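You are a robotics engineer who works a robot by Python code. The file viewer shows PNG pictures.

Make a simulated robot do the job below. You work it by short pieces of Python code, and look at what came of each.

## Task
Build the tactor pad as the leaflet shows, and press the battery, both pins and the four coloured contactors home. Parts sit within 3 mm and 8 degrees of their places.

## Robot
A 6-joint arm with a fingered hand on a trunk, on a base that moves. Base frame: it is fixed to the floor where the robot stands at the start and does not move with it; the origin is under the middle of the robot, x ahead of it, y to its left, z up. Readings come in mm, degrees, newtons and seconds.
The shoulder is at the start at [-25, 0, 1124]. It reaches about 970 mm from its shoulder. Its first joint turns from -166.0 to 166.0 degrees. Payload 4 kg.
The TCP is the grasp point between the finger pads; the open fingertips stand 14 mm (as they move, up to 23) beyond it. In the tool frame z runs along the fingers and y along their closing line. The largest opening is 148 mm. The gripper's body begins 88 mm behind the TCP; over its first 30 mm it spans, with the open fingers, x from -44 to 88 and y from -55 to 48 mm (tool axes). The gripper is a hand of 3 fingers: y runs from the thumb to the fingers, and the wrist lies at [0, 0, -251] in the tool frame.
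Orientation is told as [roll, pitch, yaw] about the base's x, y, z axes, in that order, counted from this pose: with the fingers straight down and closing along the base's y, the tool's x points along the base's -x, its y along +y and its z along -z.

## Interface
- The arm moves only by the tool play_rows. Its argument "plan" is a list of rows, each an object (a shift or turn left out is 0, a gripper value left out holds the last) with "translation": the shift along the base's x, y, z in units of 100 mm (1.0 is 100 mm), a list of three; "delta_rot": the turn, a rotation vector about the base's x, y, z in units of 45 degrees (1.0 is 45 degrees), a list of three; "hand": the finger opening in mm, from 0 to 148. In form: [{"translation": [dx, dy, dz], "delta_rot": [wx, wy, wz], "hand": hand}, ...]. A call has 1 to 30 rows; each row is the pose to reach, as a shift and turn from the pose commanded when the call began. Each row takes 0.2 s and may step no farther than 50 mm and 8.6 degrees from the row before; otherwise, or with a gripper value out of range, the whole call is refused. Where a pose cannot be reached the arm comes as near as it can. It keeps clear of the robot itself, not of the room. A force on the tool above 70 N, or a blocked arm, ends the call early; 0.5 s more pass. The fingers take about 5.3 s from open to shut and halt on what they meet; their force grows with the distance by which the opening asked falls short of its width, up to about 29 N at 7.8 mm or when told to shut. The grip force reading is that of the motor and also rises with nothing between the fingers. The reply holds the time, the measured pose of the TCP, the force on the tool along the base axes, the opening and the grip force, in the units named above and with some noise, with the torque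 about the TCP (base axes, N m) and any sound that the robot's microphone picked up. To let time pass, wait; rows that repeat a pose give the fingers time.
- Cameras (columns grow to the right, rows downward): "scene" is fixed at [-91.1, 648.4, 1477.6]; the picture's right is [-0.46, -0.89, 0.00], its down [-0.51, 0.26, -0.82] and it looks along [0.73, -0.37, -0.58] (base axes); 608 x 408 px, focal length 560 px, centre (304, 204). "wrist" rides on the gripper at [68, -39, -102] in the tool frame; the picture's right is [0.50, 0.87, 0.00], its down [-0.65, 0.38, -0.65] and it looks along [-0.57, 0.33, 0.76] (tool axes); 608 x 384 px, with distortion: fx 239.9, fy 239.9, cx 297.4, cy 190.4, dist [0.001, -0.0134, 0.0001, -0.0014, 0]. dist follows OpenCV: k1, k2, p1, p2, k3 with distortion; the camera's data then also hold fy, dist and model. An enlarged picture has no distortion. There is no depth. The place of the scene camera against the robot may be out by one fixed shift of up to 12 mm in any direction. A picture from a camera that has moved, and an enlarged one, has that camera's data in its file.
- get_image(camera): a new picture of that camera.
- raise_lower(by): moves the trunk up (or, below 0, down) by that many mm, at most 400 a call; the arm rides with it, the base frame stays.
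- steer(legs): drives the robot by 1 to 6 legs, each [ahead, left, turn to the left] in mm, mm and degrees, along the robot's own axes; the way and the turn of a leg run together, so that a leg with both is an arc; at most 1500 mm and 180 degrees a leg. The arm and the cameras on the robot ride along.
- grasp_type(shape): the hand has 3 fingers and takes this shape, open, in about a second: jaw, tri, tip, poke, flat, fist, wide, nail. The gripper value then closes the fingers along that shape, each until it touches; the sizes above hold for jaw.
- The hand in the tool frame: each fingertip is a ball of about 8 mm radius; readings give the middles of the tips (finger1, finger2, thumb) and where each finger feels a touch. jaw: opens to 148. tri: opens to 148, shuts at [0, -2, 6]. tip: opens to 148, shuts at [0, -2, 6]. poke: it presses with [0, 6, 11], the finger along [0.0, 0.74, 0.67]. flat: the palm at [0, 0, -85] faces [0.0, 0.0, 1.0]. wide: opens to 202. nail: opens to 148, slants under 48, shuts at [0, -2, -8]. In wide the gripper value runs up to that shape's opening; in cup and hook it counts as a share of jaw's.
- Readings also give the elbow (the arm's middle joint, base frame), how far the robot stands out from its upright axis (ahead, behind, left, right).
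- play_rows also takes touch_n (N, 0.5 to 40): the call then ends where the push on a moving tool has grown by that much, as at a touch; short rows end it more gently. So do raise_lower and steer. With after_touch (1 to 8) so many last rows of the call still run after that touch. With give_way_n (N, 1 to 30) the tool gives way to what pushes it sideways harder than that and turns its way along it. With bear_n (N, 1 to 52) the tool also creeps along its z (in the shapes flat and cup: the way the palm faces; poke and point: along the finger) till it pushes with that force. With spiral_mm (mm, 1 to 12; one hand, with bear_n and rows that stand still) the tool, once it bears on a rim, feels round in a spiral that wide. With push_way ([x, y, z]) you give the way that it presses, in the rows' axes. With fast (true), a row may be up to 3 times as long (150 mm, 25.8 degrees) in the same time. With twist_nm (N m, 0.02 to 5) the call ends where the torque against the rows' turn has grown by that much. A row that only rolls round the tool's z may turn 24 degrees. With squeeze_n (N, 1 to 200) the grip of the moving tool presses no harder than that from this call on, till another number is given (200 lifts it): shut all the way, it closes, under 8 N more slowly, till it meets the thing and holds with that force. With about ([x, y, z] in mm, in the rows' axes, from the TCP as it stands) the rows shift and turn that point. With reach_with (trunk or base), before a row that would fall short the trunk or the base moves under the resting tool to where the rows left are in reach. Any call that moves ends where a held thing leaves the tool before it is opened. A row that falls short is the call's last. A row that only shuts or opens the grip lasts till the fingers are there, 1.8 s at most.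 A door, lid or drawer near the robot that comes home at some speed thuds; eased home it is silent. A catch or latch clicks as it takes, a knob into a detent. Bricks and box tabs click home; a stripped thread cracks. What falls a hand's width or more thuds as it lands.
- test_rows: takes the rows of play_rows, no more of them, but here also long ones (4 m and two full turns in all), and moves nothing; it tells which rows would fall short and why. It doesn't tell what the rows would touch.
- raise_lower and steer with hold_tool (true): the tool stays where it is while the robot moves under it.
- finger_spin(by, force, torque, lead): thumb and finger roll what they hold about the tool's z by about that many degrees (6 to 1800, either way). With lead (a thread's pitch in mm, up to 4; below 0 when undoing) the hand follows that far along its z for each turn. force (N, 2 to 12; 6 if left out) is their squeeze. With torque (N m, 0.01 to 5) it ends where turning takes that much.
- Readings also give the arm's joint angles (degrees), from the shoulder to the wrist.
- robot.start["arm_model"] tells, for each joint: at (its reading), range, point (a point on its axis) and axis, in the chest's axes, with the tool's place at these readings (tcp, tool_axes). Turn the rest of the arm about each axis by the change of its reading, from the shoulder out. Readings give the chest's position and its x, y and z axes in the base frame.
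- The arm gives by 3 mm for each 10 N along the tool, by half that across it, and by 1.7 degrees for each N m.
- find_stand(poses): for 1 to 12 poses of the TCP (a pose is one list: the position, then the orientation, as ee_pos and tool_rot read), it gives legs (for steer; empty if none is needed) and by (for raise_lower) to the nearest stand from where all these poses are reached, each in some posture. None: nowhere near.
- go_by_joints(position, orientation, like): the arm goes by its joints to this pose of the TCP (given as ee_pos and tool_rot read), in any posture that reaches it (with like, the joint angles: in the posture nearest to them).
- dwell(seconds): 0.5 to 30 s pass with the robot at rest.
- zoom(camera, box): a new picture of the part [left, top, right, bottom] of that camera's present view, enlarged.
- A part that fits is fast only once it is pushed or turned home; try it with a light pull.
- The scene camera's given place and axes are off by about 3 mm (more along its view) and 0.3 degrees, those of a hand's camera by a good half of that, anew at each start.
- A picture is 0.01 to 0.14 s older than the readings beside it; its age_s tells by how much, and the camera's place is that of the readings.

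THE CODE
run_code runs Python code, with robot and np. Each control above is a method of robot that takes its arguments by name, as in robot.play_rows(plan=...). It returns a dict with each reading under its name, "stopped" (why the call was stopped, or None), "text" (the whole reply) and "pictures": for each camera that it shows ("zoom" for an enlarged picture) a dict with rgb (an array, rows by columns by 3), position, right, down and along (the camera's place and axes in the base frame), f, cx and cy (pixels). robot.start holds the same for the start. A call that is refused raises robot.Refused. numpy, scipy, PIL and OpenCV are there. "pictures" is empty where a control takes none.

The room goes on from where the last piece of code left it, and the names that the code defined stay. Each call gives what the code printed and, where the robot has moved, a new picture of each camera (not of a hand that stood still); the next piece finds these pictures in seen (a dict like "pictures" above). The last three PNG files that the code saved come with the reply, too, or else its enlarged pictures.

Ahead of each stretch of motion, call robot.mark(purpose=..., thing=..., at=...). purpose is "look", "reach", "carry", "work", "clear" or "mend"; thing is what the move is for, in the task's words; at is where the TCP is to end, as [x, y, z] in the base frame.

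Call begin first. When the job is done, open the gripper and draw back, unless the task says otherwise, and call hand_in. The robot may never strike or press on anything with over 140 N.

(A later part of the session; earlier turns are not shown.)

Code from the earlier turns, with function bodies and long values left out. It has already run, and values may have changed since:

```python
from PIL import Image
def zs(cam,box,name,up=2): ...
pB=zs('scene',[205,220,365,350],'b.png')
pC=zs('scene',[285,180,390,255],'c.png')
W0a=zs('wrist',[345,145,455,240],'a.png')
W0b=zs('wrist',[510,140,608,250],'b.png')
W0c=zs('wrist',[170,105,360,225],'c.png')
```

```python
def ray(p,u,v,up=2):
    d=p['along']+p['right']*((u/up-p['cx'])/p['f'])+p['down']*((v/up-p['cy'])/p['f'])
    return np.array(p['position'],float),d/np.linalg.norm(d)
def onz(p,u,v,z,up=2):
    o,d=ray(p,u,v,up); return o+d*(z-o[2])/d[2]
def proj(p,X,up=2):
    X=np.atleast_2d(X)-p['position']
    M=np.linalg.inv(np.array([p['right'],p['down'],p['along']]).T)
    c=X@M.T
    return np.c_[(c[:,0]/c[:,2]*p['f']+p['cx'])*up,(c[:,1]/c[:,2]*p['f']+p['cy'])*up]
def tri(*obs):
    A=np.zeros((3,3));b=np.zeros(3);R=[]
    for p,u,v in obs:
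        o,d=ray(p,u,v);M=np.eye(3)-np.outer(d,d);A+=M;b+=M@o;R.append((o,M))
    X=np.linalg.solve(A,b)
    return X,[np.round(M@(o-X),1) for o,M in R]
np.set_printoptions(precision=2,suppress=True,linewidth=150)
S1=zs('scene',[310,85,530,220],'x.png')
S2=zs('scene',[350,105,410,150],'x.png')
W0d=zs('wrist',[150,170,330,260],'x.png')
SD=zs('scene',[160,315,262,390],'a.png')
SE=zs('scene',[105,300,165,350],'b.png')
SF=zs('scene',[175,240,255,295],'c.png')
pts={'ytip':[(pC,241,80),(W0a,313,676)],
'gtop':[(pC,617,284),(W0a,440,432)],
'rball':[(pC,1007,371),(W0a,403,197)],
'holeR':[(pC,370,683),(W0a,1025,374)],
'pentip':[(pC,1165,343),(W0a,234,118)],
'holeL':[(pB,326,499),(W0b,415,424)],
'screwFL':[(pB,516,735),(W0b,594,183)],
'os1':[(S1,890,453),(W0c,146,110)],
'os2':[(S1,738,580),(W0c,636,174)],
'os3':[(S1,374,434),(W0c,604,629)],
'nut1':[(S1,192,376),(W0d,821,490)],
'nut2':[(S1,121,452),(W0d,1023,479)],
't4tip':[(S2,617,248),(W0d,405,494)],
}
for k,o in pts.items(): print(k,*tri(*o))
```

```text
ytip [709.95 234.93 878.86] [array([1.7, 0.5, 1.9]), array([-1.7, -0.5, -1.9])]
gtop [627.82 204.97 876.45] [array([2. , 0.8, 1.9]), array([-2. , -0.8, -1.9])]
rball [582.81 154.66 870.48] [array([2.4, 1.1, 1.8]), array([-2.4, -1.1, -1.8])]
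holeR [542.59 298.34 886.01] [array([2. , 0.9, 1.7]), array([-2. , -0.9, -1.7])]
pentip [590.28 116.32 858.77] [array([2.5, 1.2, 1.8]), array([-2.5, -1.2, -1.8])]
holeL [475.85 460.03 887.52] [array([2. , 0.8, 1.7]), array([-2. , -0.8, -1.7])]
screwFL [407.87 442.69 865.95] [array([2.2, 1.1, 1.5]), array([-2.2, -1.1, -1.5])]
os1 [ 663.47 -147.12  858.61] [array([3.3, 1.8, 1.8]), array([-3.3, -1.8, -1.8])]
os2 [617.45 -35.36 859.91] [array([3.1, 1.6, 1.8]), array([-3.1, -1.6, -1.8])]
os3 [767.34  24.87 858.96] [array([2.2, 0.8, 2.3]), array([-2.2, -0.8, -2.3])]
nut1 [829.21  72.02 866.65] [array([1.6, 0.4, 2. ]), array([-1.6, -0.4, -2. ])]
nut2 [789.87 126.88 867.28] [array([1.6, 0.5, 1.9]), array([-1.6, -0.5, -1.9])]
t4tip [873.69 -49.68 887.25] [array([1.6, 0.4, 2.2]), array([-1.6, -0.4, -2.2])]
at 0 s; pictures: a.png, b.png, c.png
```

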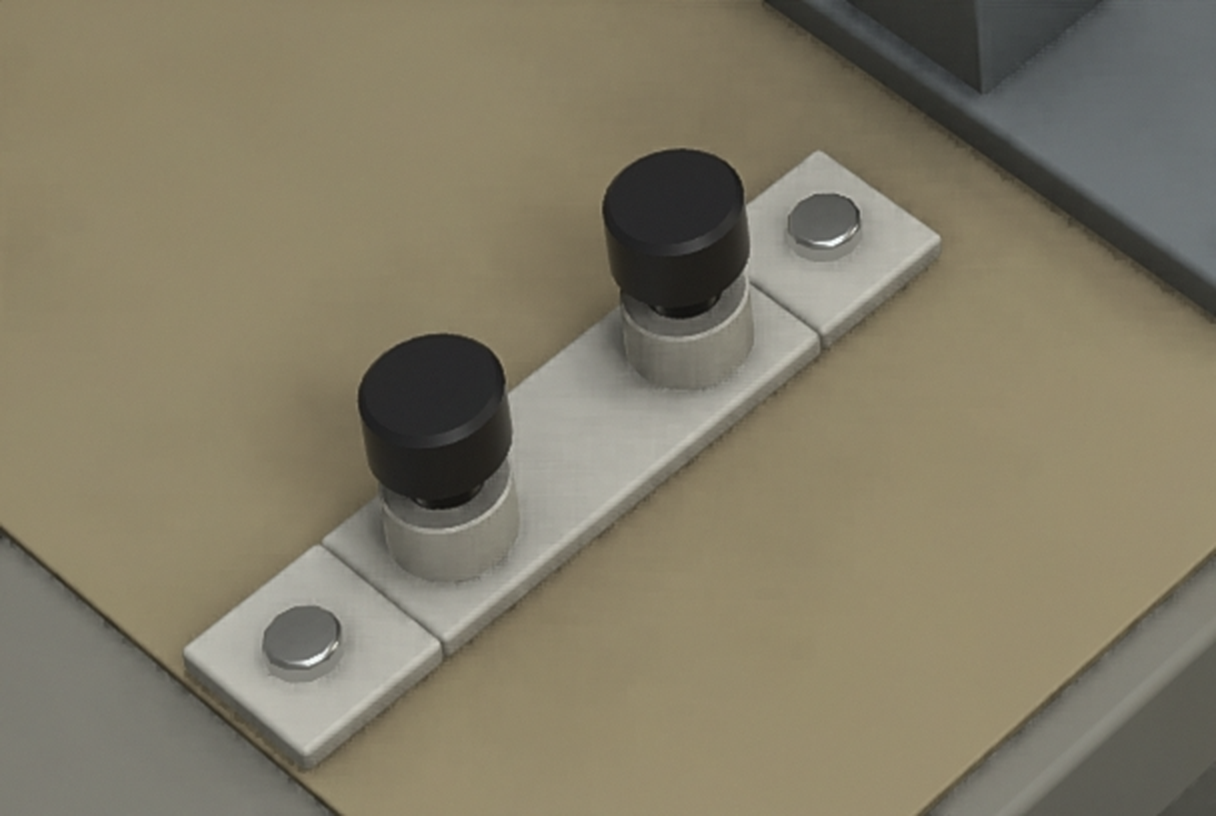

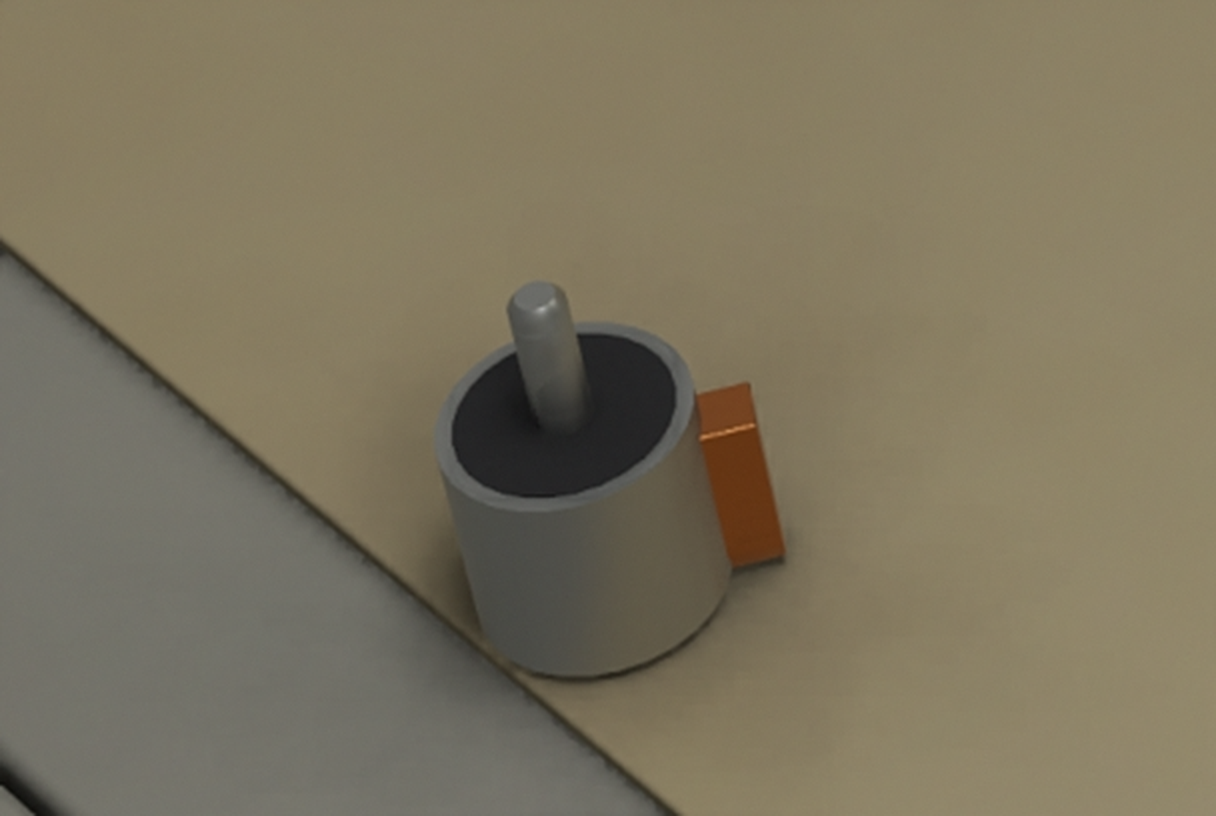

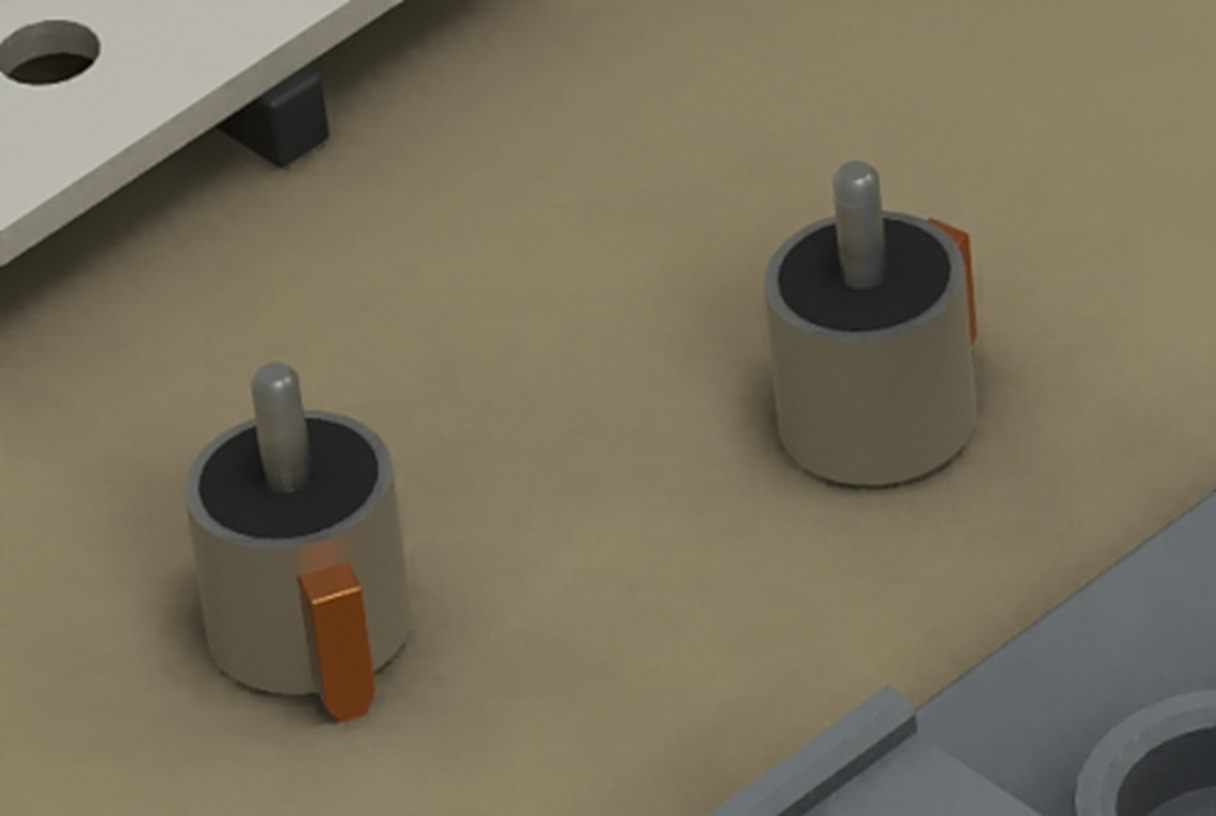

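```python
from scipy.spatial.transform import Rotation as Rot
from PIL import ImageDraw
R0=np.diag([-1.,1,-1])
def Rtool(rpy): return Rot.from_euler('xyz',rpy,degrees=True).as_matrix()@R0
st=robot.start
def tipsW(s): return np.array(s['ee_pos'])+np.array(s['fingertips'])@Rtool(s['tool_rot']).T
def show(p,name,pts=None,lines=None,up=2,gain=1.0,col=(255,0,0)):
    a=np.clip(p['rgb'].astype(float)*gain,0,255).astype(np.uint8)
    im=Image.fromarray(a);im=im.resize((im.width*up,im.height*up),Image.LANCZOS)
    d=ImageDraw.Draw(im)
    if pts is not None:
        for u,v in proj(p,pts,up)-0.5: d.line([u-5,v,u+5,v],fill=col);d.line([u,v-5,u,v+5],fill=col)
    for L in (lines or []):
        q=proj(p,L,up)-0.5; d.line([tuple(x) for x in q],fill=col)
    im.save(name)
def ballline(p,c,r):
    d=c-p['position'];d/=np.linalg.norm(d);a=np.cross(d,[0,0,1.]);a/=np.linalg.norm(a);b=np.cross(d,a)
    t=np.linspace(0,2*np.pi,40)[:,None];return c+r*(a*np.cos(t)+b*np.sin(t))
H0=zs('scene',[440,0,600,125],'x.png')
T=tipsW(st);print(T)
show(H0,'a.png',T,[ballline(H0,c,8) for c in T])
H1=zs('wrist',[0,0,608,384],'x.png')
show(H1,'b.png',T,[ballline(H1,c,8) for c in T])
H2=zs('wrist',[250,230,350,300],'x.png')
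show(H2,'c.png',T,[ballline(H2,c,8) for c in T])
```

```text
[[ 428.8  -10.1 1103.4]
 [ 571.4  -10.2 1103.2]
 [ 500.7 -132.1 1103. ]]
at 0 s; pictures: b.png, x.png, c.png
```

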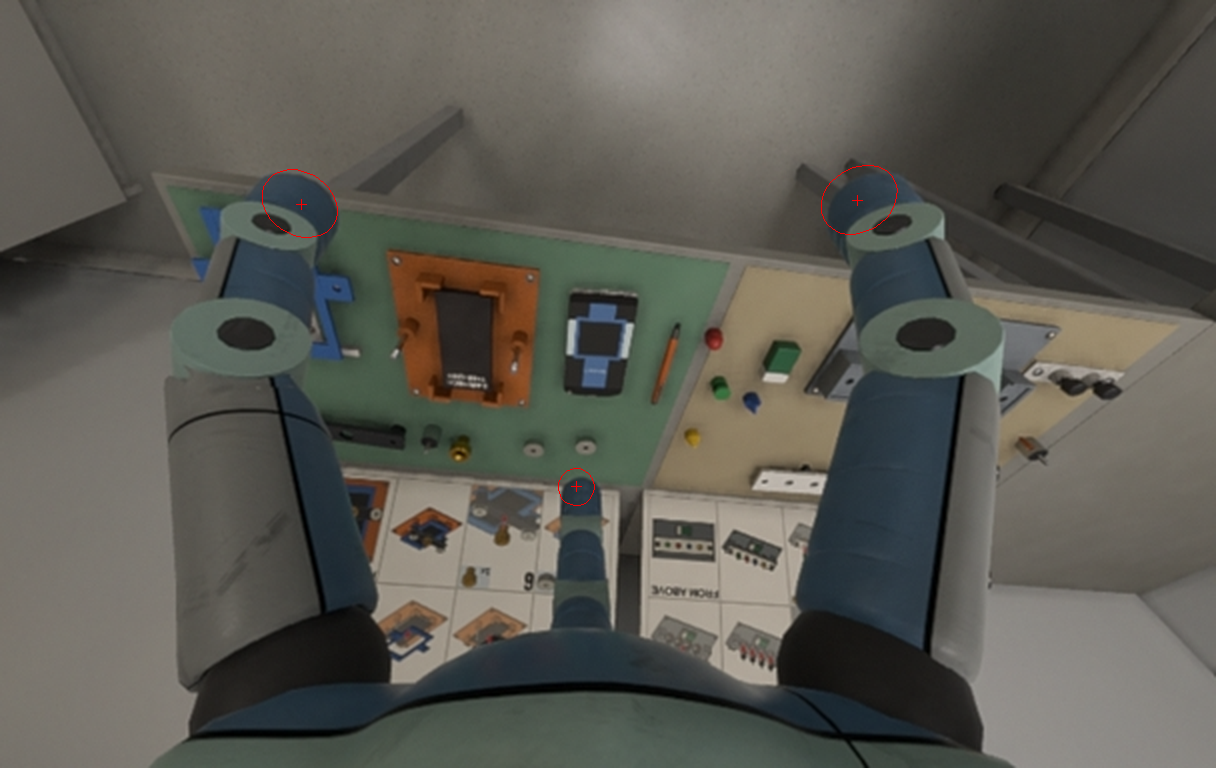

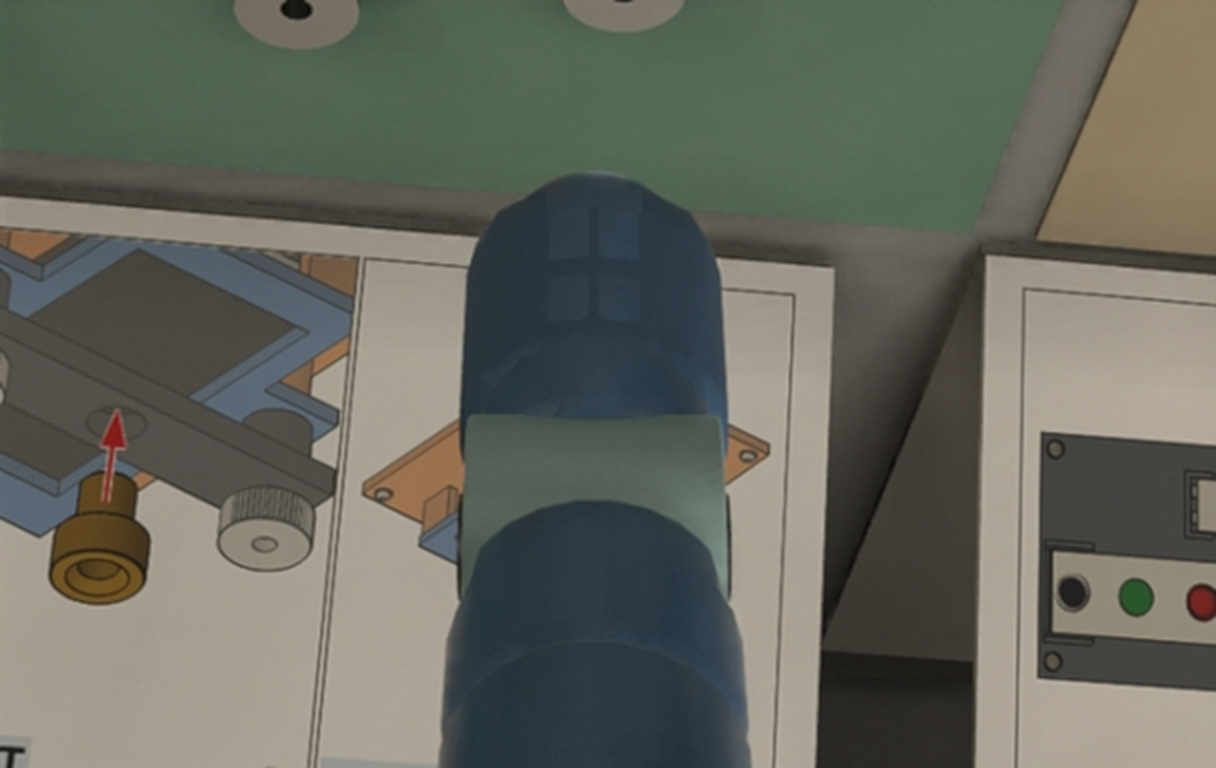

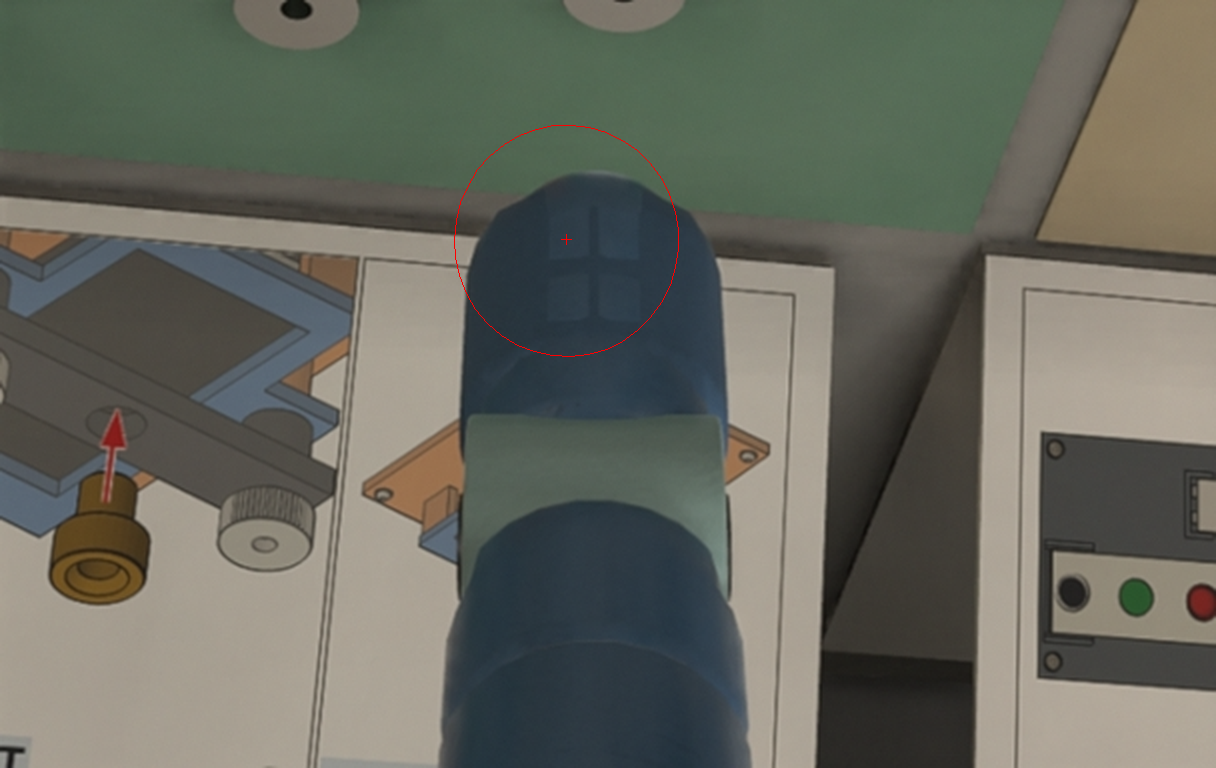

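```python
def zz(cam,box): return robot.zoom(camera=cam,box=[float(b) for b in box])['pictures']['zoom']
show(H0,'a.png',T,[ballline(H0,c,8) for c in T])
SG=zz('scene',[212,268,314,336]);show(SG,'b.png',gain=1.4)
SH=zz('scene',[262,226,364,294]);show(SH,'c.png',gain=1.4)
SI=zz('scene',[146,198,250,268])
```

```text
at 0 s; pictures: a.png, b.png, c.png
```

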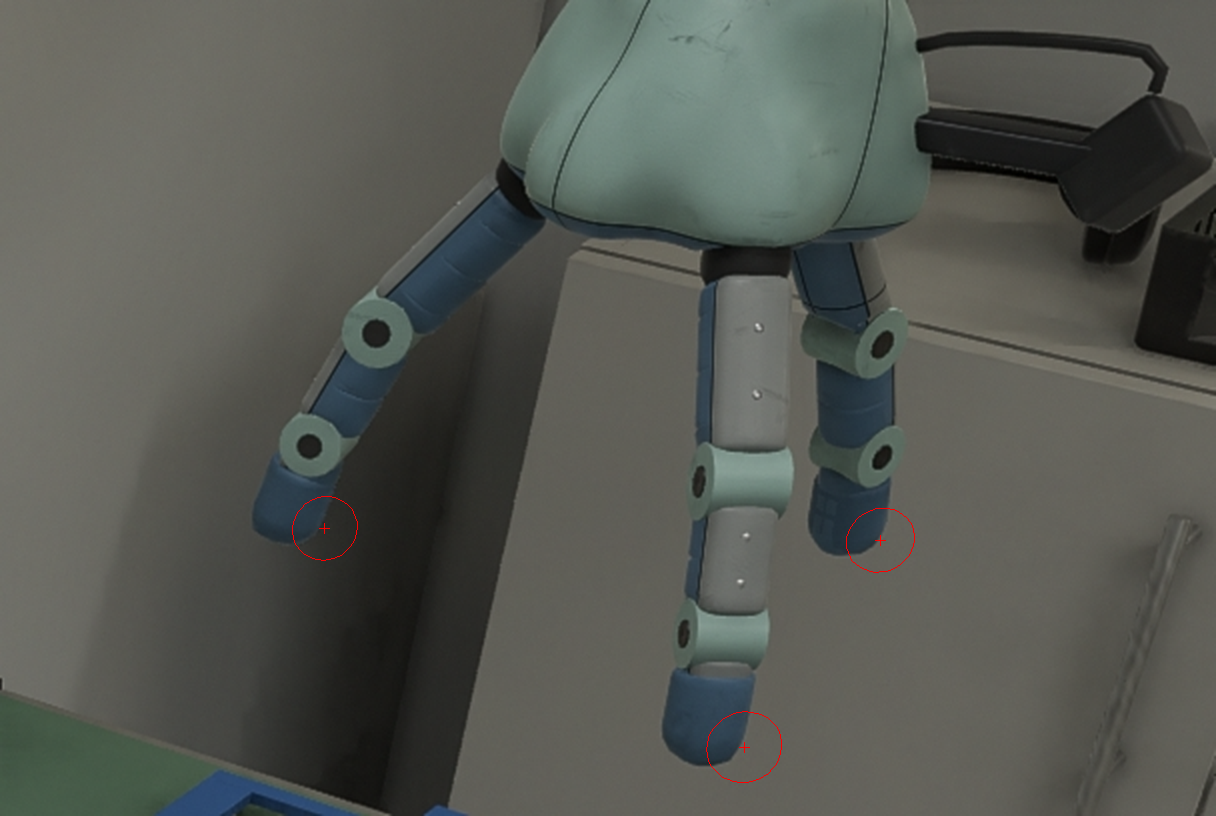

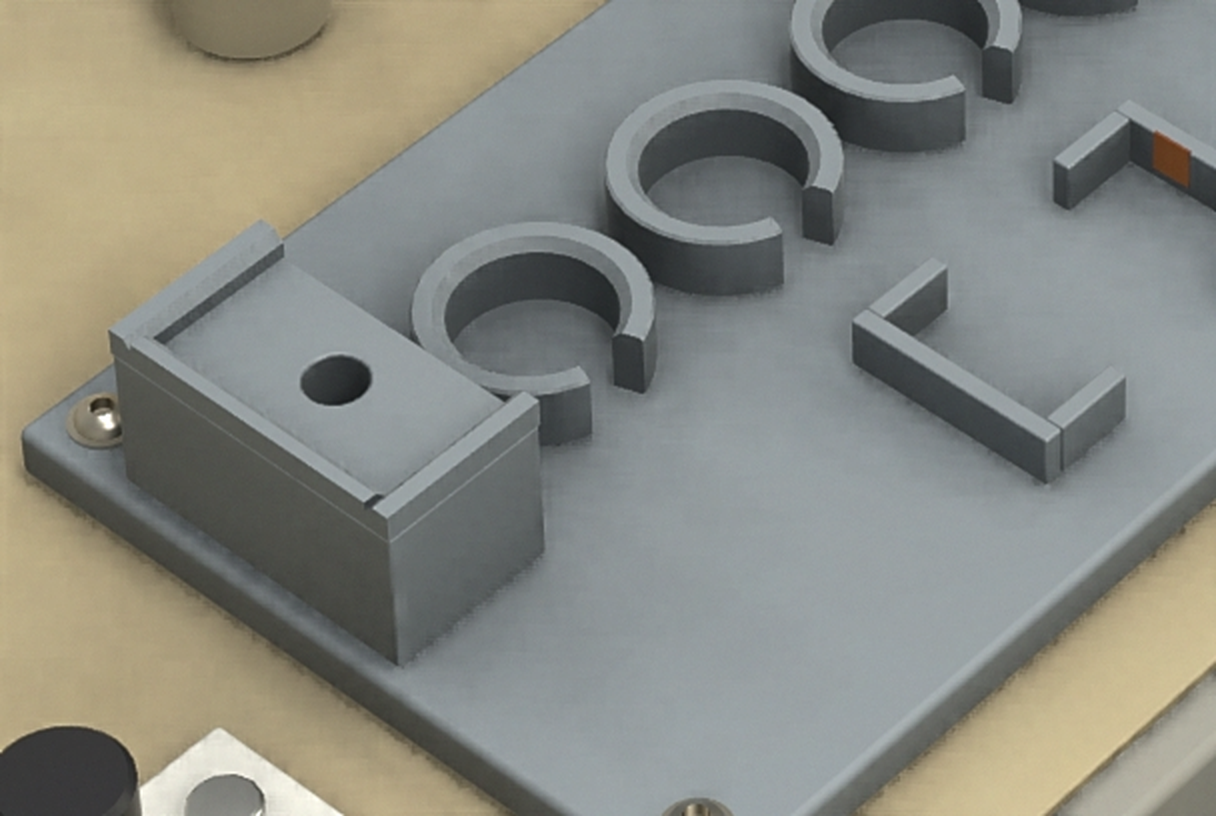

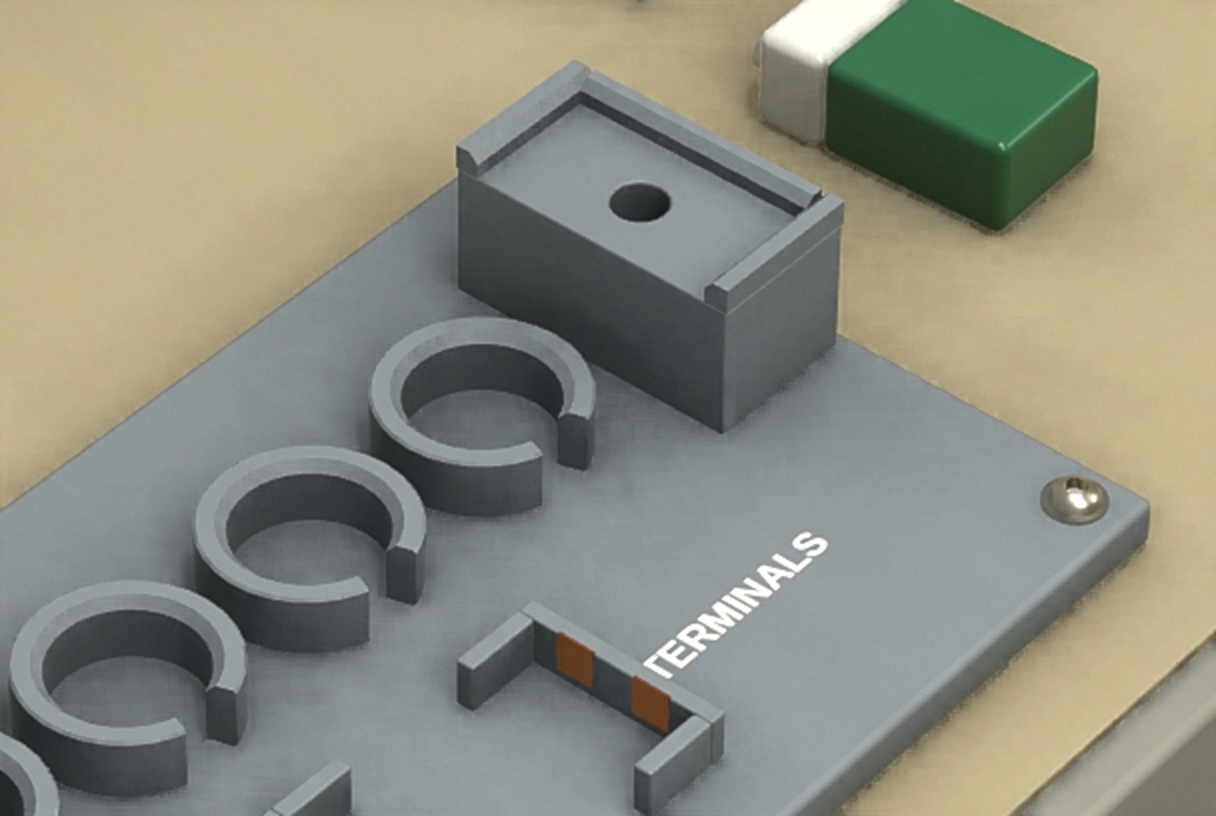

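```python
from scipy.optimize import least_squares
def camM(p):
    M=np.array([p['right'],p['down'],p['along']],float).T
    U,_,Vt=np.linalg.svd(M);return U@Vt
def isscene(p): return abs(p['position'][0]+91.1)<1 and abs(p['position'][1]-648.4)<1
CAL={'s':np.zeros(6),'w':np.zeros(6),'v':{}}
def vkey(p): return tuple(np.round(p['position'],1))
def cor(p,cal=None):
    cal=cal or CAL
    if p.get('cor'): return p
    c=cal['s'] if p['rgb'].shape[0]==408 else cal['w']+cal['v'].get(vkey(p),0)
    M=camM(p);pos=p['position']+M@c[:3];M=M@Rot.from_rotvec(np.radians(c[3:])).as_matrix()
    q=dict(p);q.update(position=pos,right=M[:,0],down=M[:,1],along=M[:,2],cor=True);return q
KNOWN=[(H0,287,511,T[1],1.0),(H0,705,729,T[0],1.0),(H0,846,523,T[2],1.0),(H2,594,285,T[1],1.0),(H1,302,209,T[2],1.5),(H1,868,206,T[0],1.5)]
pts['holeL']=[(SG,336,379),(W0b,415,424)]
pts['holeR']=[(SH,640,201.5),(W0a,1025,374)]
pts['t1tip']=[(SE,535,295),(W0b,586,671)]
pts['hs1']=[(SD,823,220),(W0b,547,325)]
SAMEZ=[('holeL','holeR'),('os1','os2'),('os2','os3'),('nut1','nut2'),('t1tip','t4tip')]
def res2(q,u,v,X):
    o,d=ray(q,u,v);e=X-o;e=e-d*(e@d);return np.array([e@q['right'],e@q['down'],e@q['along']])
def BA(verbose=True):
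    global P
    names=list(pts)
    keys=sorted({vkey(p) for o in pts.values() for p,_,_ in o if p['rgb'].shape[0]!=408})
    X0=np.array([tri(*[(cor(p),u,v) for p,u,v in pts[n]])[0] for n in names])
    def un(x):
        cal={'s':x[:6],'w':x[6:12],'v':{k:x[12+6*i:18+6*i] for i,k in enumerate(keys)}}
        return cal,dict(zip(names,x[12+6*len(keys):].reshape(-1,3)))
    def f(x):
        cal,Q=un(x);cache={}
        def C(p):
            if id(p) not in cache: cache[id(p)]=cor(p,cal)
            return cache[id(p)]
        r=[cal['s']/[7,7,8,.3,.3,.3],cal['w']/[1.5,1.5,2,.2,.2,.2]]+[v/[.2,.2,.2,.04,.04,.04] for v in cal['v'].values()]
        for n in names:
            for p,u,v in pts[n]:
                q=C(p);s=0.08+np.linalg.norm(Q[n]-q['position'])/q['f']*0.5
                r.append(res2(q,u,v,Q[n])/s)
        for p,u,v,X,s in KNOWN: r.append(res2(C(p),u,v,X)/s)
        r.append([(Q[a][2]-Q[b][2])/0.3 for a,b in SAMEZ])
        for n,ax,val,s in FIX: r.append([(Q[n][ax]-val)/s])
        return np.concatenate(r)
    x0=np.r_[CAL['s'],CAL['w'],np.zeros(6*len(keys)),X0.ravel()]
    s=least_squares(f,x0,loss='soft_l1',f_scale=2)
    cal,P=un(s.x);CAL.update(cal)
    sd=np.sqrt(np.diag(np.linalg.inv(s.jac.T@s.jac)))
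    print('cost',s.cost,'scene',cal['s'],'wrist',cal['w'],'sd',sd[:12])
    if verbose:
        for i,n in enumerate(names): print(n,P[n],'sd',sd[12+6*len(keys)+3*i:][:3],[round(float(np.linalg.norm(res2(cor(p),u,v,P[n]))),2) for p,u,v in pts[n]])
FIX=[]
BA()
show(SI,'a.png')
```

```text
cost 5.204017433863008 scene [ 5.26  5.19  2.72  0.06  0.27 -0.01] wrist [-0.91 -1.84  1.54  0.15 -0.15 -0.11] sd [3.47 1.91 5.49 0.11 0.17 0.14 0.8  0.84 0.99 0.16 0.14 0.13]
ytip [704.49 227.5  877.68] sd [1.97 1.84 1.95] [0.02, 0.05]
gtop [623.26 197.98 875.1 ] sd [1.54 1.61 1.86] [0.06, 0.11]
rball [578.56 148.22 869.23] sd [1.3  1.34 1.82] [0.05, 0.07]
holeR [539.33 291.01 883.66] sd [1.44 2.07 1.83] [0.07, 0.14]
pentip [585.79 110.16 857.84] sd [1.29 1.18 1.88] [0.11, 0.16]
holeL [473.66 452.53 883.7 ] sd [1.72 3.   1.86] [0.01, 0.06]
screwFL [405.9  435.73 862.2 ] sd [1.71 2.91 2.05] [0.01, 0.01]
os1 [ 656.55 -150.41  860.06] sd [1.64 1.26 1.97] [0.15, 0.08]
os2 [611.94 -40.11 860.08] sd [1.36 0.9  1.95] [0.07, 0.04]
os3 [759.22  19.53 860.12] sd [2.22 1.15 1.97] [0.35, 0.2]
nut1 [820.3   66.08 867.71] sd [2.57 1.36 2.09] [0.06, 0.06]
nut2 [782.19 120.28 867.69] sd [2.35 1.47 2.08] [0.11, 0.05]
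t4tip [861.54 -53.35 890.27] sd [2.89 1.34 2.04] [0.04, 0.19]
t1tip [503.81 604.44 890.31] sd [2.21 3.95 2.04] [0.05, 0.47]
hs1 [436.96 483.49 859.69] sd [1.82 3.19 2.12] [0.02, 0.09]
at 0 s; pictures: a.png
```

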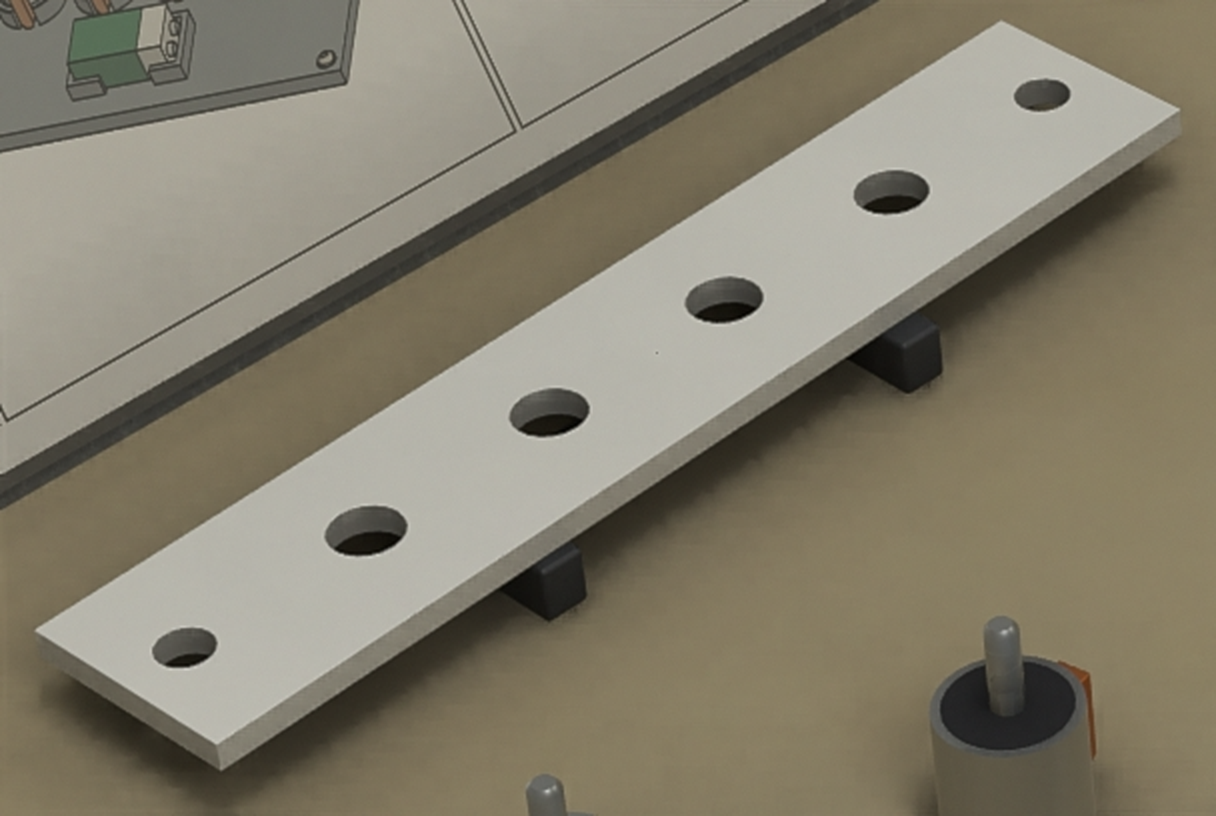

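```python
def Z(p,u,v,z): return onz(cor(p),u,v,z)
def zat(p,u,v,xy):
    o,d=ray(cor(p),u,v);t=((np.array(xy[:2])-o[:2])@d[:2])/(d[:2]@d[:2]);X=o+t*d;return round(X[2],2),round(float(np.linalg.norm(X[:2]-xy[:2])),2)
def padframe():
    global O,U,V,TH,ZB
    O=(P['holeL']+P['holeR'])/2;U=P['holeR']-P['holeL'];U[2]=0;L=np.linalg.norm(U);U/=L;V=np.array([-U[1],U[0],0]);TH=np.degrees(np.arctan2(V[1],V[0]));ZB=O[2]
    print('pad',O,TH,L)
padframe()
def pad(X): X=np.array(X)-O;return np.array([X@U,X@V,X[2]])
def unpad(u,v,z): return O+u*U+v*V+np.array([0,0,z])
a=Z(SG,392,543,ZB);print('blockL corner',pad(a),'plate z',zat(SG,399,664,a),'lip',zat(SG,389,517,a))
a=Z(SH,726,312,ZB);print('blockR corner',pad(a),'plate z',zat(SH,724,432,a),'lip',zat(SH,727,291,a))
ZP=zat(SH,724,432,a)[0]
a=Z(SH,1149,503,ZP);print('plate corner',pad(a),zat(SH,1147,540,a))
a=Z(SG,22,433,ZP);print('plate corner',pad(a),zat(SG,26,472,a))
ZT=zat(SG,26,472,a)[0]
print('block R inner',[pad(Z(SH,u,v,ZB)) for u,v in [(478,177),(582,104),(795,215),(706,301),(459,170),(842,222)]])
a=Z(SG,643,393,ZP);print('ring slot',pad(a),zat(SG,643,335,a),pad(Z(SG,615,385,ZP)),pad(Z(SG,591,434,ZP)))
a=Z(SG,1047,483,ZP);print('batt wall',pad(a),zat(SG,1047,436,a));ZW=zat(SG,1047,436,a)[0]
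print('holder L',[pad(Z(SG,u,v,ZW)) for u,v in [(853,320),(1047,436),(868,308),(933,259),(947,267),(1112,367),(1126,376),(882,316),(1047,417)]])
print('holder R',[pad(Z(SH,u,v,ZW)) for u,v in [(457,661),(471,669),(533,602),(533,620),(724,713),(697,714),(635,765),(649,773)]])
# battery
a=Z(pC,697,709,ZT);print('batt corner',a,zat(pC,703,632,a));zb=ZT+17
print([Z(pC,u,v,zb) for u,v in [(703,634),(791,561),(630,487),(543,556),(480,528),(575,458)]])
# strip
a=Z(SI,549,620,ZT);print('support',a,zat(SI,583,550,Z(SI,586,597,ZT)),Z(SI,909,393,ZT))
for z in (ZT+12,ZT+14):
    H=[Z(SI,u,v,z) for u,v in [(184.5,647),(366,530),(549.5,412),(724,299.5),(891.5,192),(1042,95)]]
    Cn=[Z(SI,u,v,z) for u,v in [(35,631),(219,745),(1181,109),(1001,20)]]
    print(z,H,[np.linalg.norm(h-H[0]) for h in H]);print(Cn,np.linalg.norm(Cn[0]-Cn[1]),np.linalg.norm(Cn[2]-Cn[1]),zat(SI,221,770,Cn[1]))
```

```text
pad [506.5  371.77 883.68] 22.12433937624878 174.35972302091227
blockL corner [-102.06  -24.82    0.  ] plate z (np.float64(862.9), 0.35) lip (np.float64(888.09), 0.1)
blockR corner [ 76.31 -24.17   0.  ] plate z (np.float64(862.1), 0.2) lip (np.float64(887.4), 0.05)
plate corner [102.75 -77.63 -21.58] (np.float64(855.37), 0.12)
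plate corner [-105.3    39.95  -21.58] (np.float64(855.2), 0.11)
block R inner [array([76.54, 20.57,  0.  ]), array([98.69, 20.09,  0.  ]), array([ 98.84, -18.34,   0.  ]), array([ 76.34, -20.63,   0.  ]), array([75.99, 23.61,  0.  ]), array([101.89, -24.25,   0.  ])]
ring slot [-49.13 -14.79 -21.58] (np.float64(872.27), 0.37) [-50.42 -11.1  -21.58] [-58.65 -14.8  -21.58]
batt wall [-27.6  -64.16 -21.58] (np.float64(870.35), 0.01)
holder L [array([-28.16, -32.07, -13.33]), array([-27.6 , -64.17, -13.33]), array([-25.31, -32.07, -13.33]), array([-13.24, -32.44, -13.33]), array([-13.17, -34.78, -13.33]), array([-13.12, -62.52, -13.33]), array([-13.19, -64.89, -13.33]), array([-25.23, -34.39, -13.33]), array([-25.1 , -62.02, -13.33])]
holder R [array([ 10.79, -32.11, -13.33]), array([ 10.83, -34.49, -13.33]), array([ 25.93, -32.35, -13.33]), array([ 23.27, -34.6 , -13.33]), array([ 25.89, -64.8 , -13.33]), array([ 23.47, -62.26, -13.33]), array([ 10.95, -62.16, -13.33]), array([ 10.99, -64.45, -13.33])]
batt corner [540.1  230.98 855.2 ] (np.float64(870.88), 0.23)
[array([538.14, 231.96, 872.2 ]), array([547.73, 209.82, 872.2 ]), array([576.39, 222.8 , 872.2 ]), array([567.02, 244.42, 872.2 ]), array([578.03, 249.8 , 872.2 ]), array([587.27, 226.82, 872.2 ])]
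support [645.64 471.11 855.2 ] (np.float64(864.01), 0.51) [672.31 405.   855.2 ]
867.2 [array([649.31, 522.59, 867.2 ]), array([663.11, 491.74, 867.2 ]), array([677.66, 459.08, 867.2 ]), array([692.24, 426.51, 867.2 ]), array([706.76, 393.81, 867.2 ]), array([720.5, 363.1, 867.2])] [np.float64(0.0), np.float64(33.79725281384515), np.float64(69.55562078205959), np.float64(105.24143590626181), np.float64(141.01361871873087), np.float64(174.6640441543888)]
[array([662.58, 540.62, 867.2 ]), array([626.26, 524.17, 867.2 ]), array([706.76, 344.84, 867.2 ]), array([743.22, 361.17, 867.2 ])] 39.875657224442705 196.57545292292886 (np.float64(862.66), 0.35)
869.2 [array([646.85, 522.99, 869.2 ]), array([660.6 , 492.25, 869.2 ]), array([675.11, 459.69, 869.2 ]), array([689.63, 427.23, 869.2 ]), array([704.11, 394.64, 869.2 ]), array([717.8 , 364.02, 869.2 ])] [np.float64(0.0), np.float64(33.68545059357016), np.float64(69.3255289198934), np.float64(104.8932944089615), np.float64(140.5471418796633), np.float64(174.08625080395777)]
[array([660.08, 540.96, 869.2 ]), array([623.87, 524.57, 869.2 ]), array([704.11, 345.83, 869.2 ]), array([740.45, 362.11, 869.2 ])] 39.74374747908031 195.9251760436391 (np.float64(864.68), 0.35)
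at 0 s; pictures: none, as the robot has not moved
```

```python
def circ(c,r,z=None):
    t=np.linspace(0,2*np.pi,60);z=c[2] if z is None else z
    return np.c_[c[0]+r*np.cos(t),c[1]+r*np.sin(t),np.full(60,z)]
def fitc(p,uv,z):
    X=np.array([Z(p,u,v,z) for u,v in uv]);A=np.c_[2*X[:,:2],np.ones(len(X))];s=np.linalg.lstsq(A,(X[:,:2]**2).sum(1),rcond=None)[0]
    return np.r_[s[:2],z],round(float(np.sqrt(s[2]+s[:2]@s[:2])),2)
def ang(d): return round(float(np.degrees(np.arctan2(d[1],d[0]))),1)
c,r=fitc(SE,[(480,628),(520,665),(580,677),(650,658),(705,620),(731,572)],ZT);print('T1 base',c,r,zat(SE,564,415,c),zat(SE,535,295,c))
for z in (877,878,879):
    c,r=fitc(SE,[(435,437),(470,366),(600,323),(670,345),(695,395),(650,471),(540,510),(460,486)],z);print(c,r,zat(SE,535,295,c),np.linalg.norm(Z(SE,580,677,ZT)[:2]-c[:2]))
zt=877.2
T1=Z(SE,564,415,zt);T2=Z(SF,289,476.5,zt);T3=Z(SF,864.5,274,zt);T4=Z(S2,608,353,zt)
print(T1,T2,T3,T4)
print('tab1',[Z(SE,u,v,ZT+19)-T1 for u,v in [(697,395),(749,383),(755,426),(701,439)]],ang(Z(SE,752,404.5,ZT+19)-T1),ang(Z(SE,755,426,ZT+19)-Z(SE,701,439,ZT+19)))
print('tab2',[Z(SF,u,v,ZT+19)-T2 for u,v in [(312,601),(360,589)]],ang(Z(SF,336,595,ZT+19)-T2))
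print('tab3',[Z(SF,u,v,ZT+19)-T3 for u,v in [(931,218),(969,233)]],ang(Z(SF,950,225.5,ZT+19)-T3))
print('tab4',[Z(S2,u,v,ZT+19)-T4 for u,v in [(485,372),(495,354)]],ang(Z(S2,490,363,ZT+19)-T4))
print('pin',tri((cor(SD),674,195),(cor(W0b),698,394)),tri((cor(SD),432,385),(cor(W0b),826,409)))
for nm,uv in dict(y=[(194,195),(215,212),(241,217),(270,211),(289,195)],g=[(563,385),(585,406),(613,412),(645,405),(664,385)],b=[(317,465),(338,486),(368,493),(400,486),(420,465)],r=[(941,450),(962,473),(993,480),(1025,473),(1044,455)]).items():
    print(nm,fitc(pC,uv,ZT))
```

```text
T1 base [503.47 604.63 855.2 ] 10.96 (np.float64(875.95), 0.08) (np.float64(890.72), 0.16)
[502.42 604.55 877.  ] 10.85 (np.float64(891.74), 0.01) 10.1649031161947
[501.41 604.62 878.  ] 10.83 (np.float64(892.71), 0.01) 9.24902167635991
[500.41 604.69 879.  ] 10.81 (np.float64(893.69), 0.01) 8.353718151507204
[502.21 604.63 877.2 ] [569.71 492.71 877.2 ] [572.44 426.5  877.2 ] [858.74 -51.34 877.2 ]
tab1 [array([  0.03, -11.01,  -3.  ]), array([ -0.66, -15.38,  -3.  ]), array([ -5.84, -14.58,  -3.  ]), array([ -5.19, -10.06,  -3.  ])] -102.3 -98.3
tab2 [array([-16.3 ,   3.24,  -3.  ]), array([-16.84,  -1.81,  -3.  ])] 177.5
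tab3 [array([  8.85, -11.12,  -3.  ]), array([  4.55, -13.89,  -3.  ])] -61.8
tab4 [array([ 7.56, 13.45, -3.  ]), array([11.19,  9.55, -3.  ])] 50.8
pin (array([428.17, 505.28, 884.67]), [array([-0.2, -0.1, -0.2]), array([0.2, 0.1, 0.2])]) (array([413.04, 542.1 , 884.68]), [array([-0.3, -0.1, -0.2]), array([0.3, 0.1, 0.2])])
y (array([703.22, 228.01, 855.2 ]), 8.67)
g (array([622.5 , 198.34, 855.2 ]), 8.67)
b (array([621.71, 246.32, 855.2 ]), 8.69)
r (array([576.7 , 151.26, 855.2 ]), 8.67)
at 0 s; pictures: none, as the robot has not moved
```

```python
SR=zz('scene',[353,203,393,230]);show(SR,'a.png',gain=1.5)
WR=zz('wrist',[355,152,400,182]);show(WR,'b.png',gain=1.5)
WT4=zz('wrist',[190,205,245,243]);show(WT4,'c.png',gain=1.5)
```

```text
at 0 s; pictures: a.png, b.png, c.png
```

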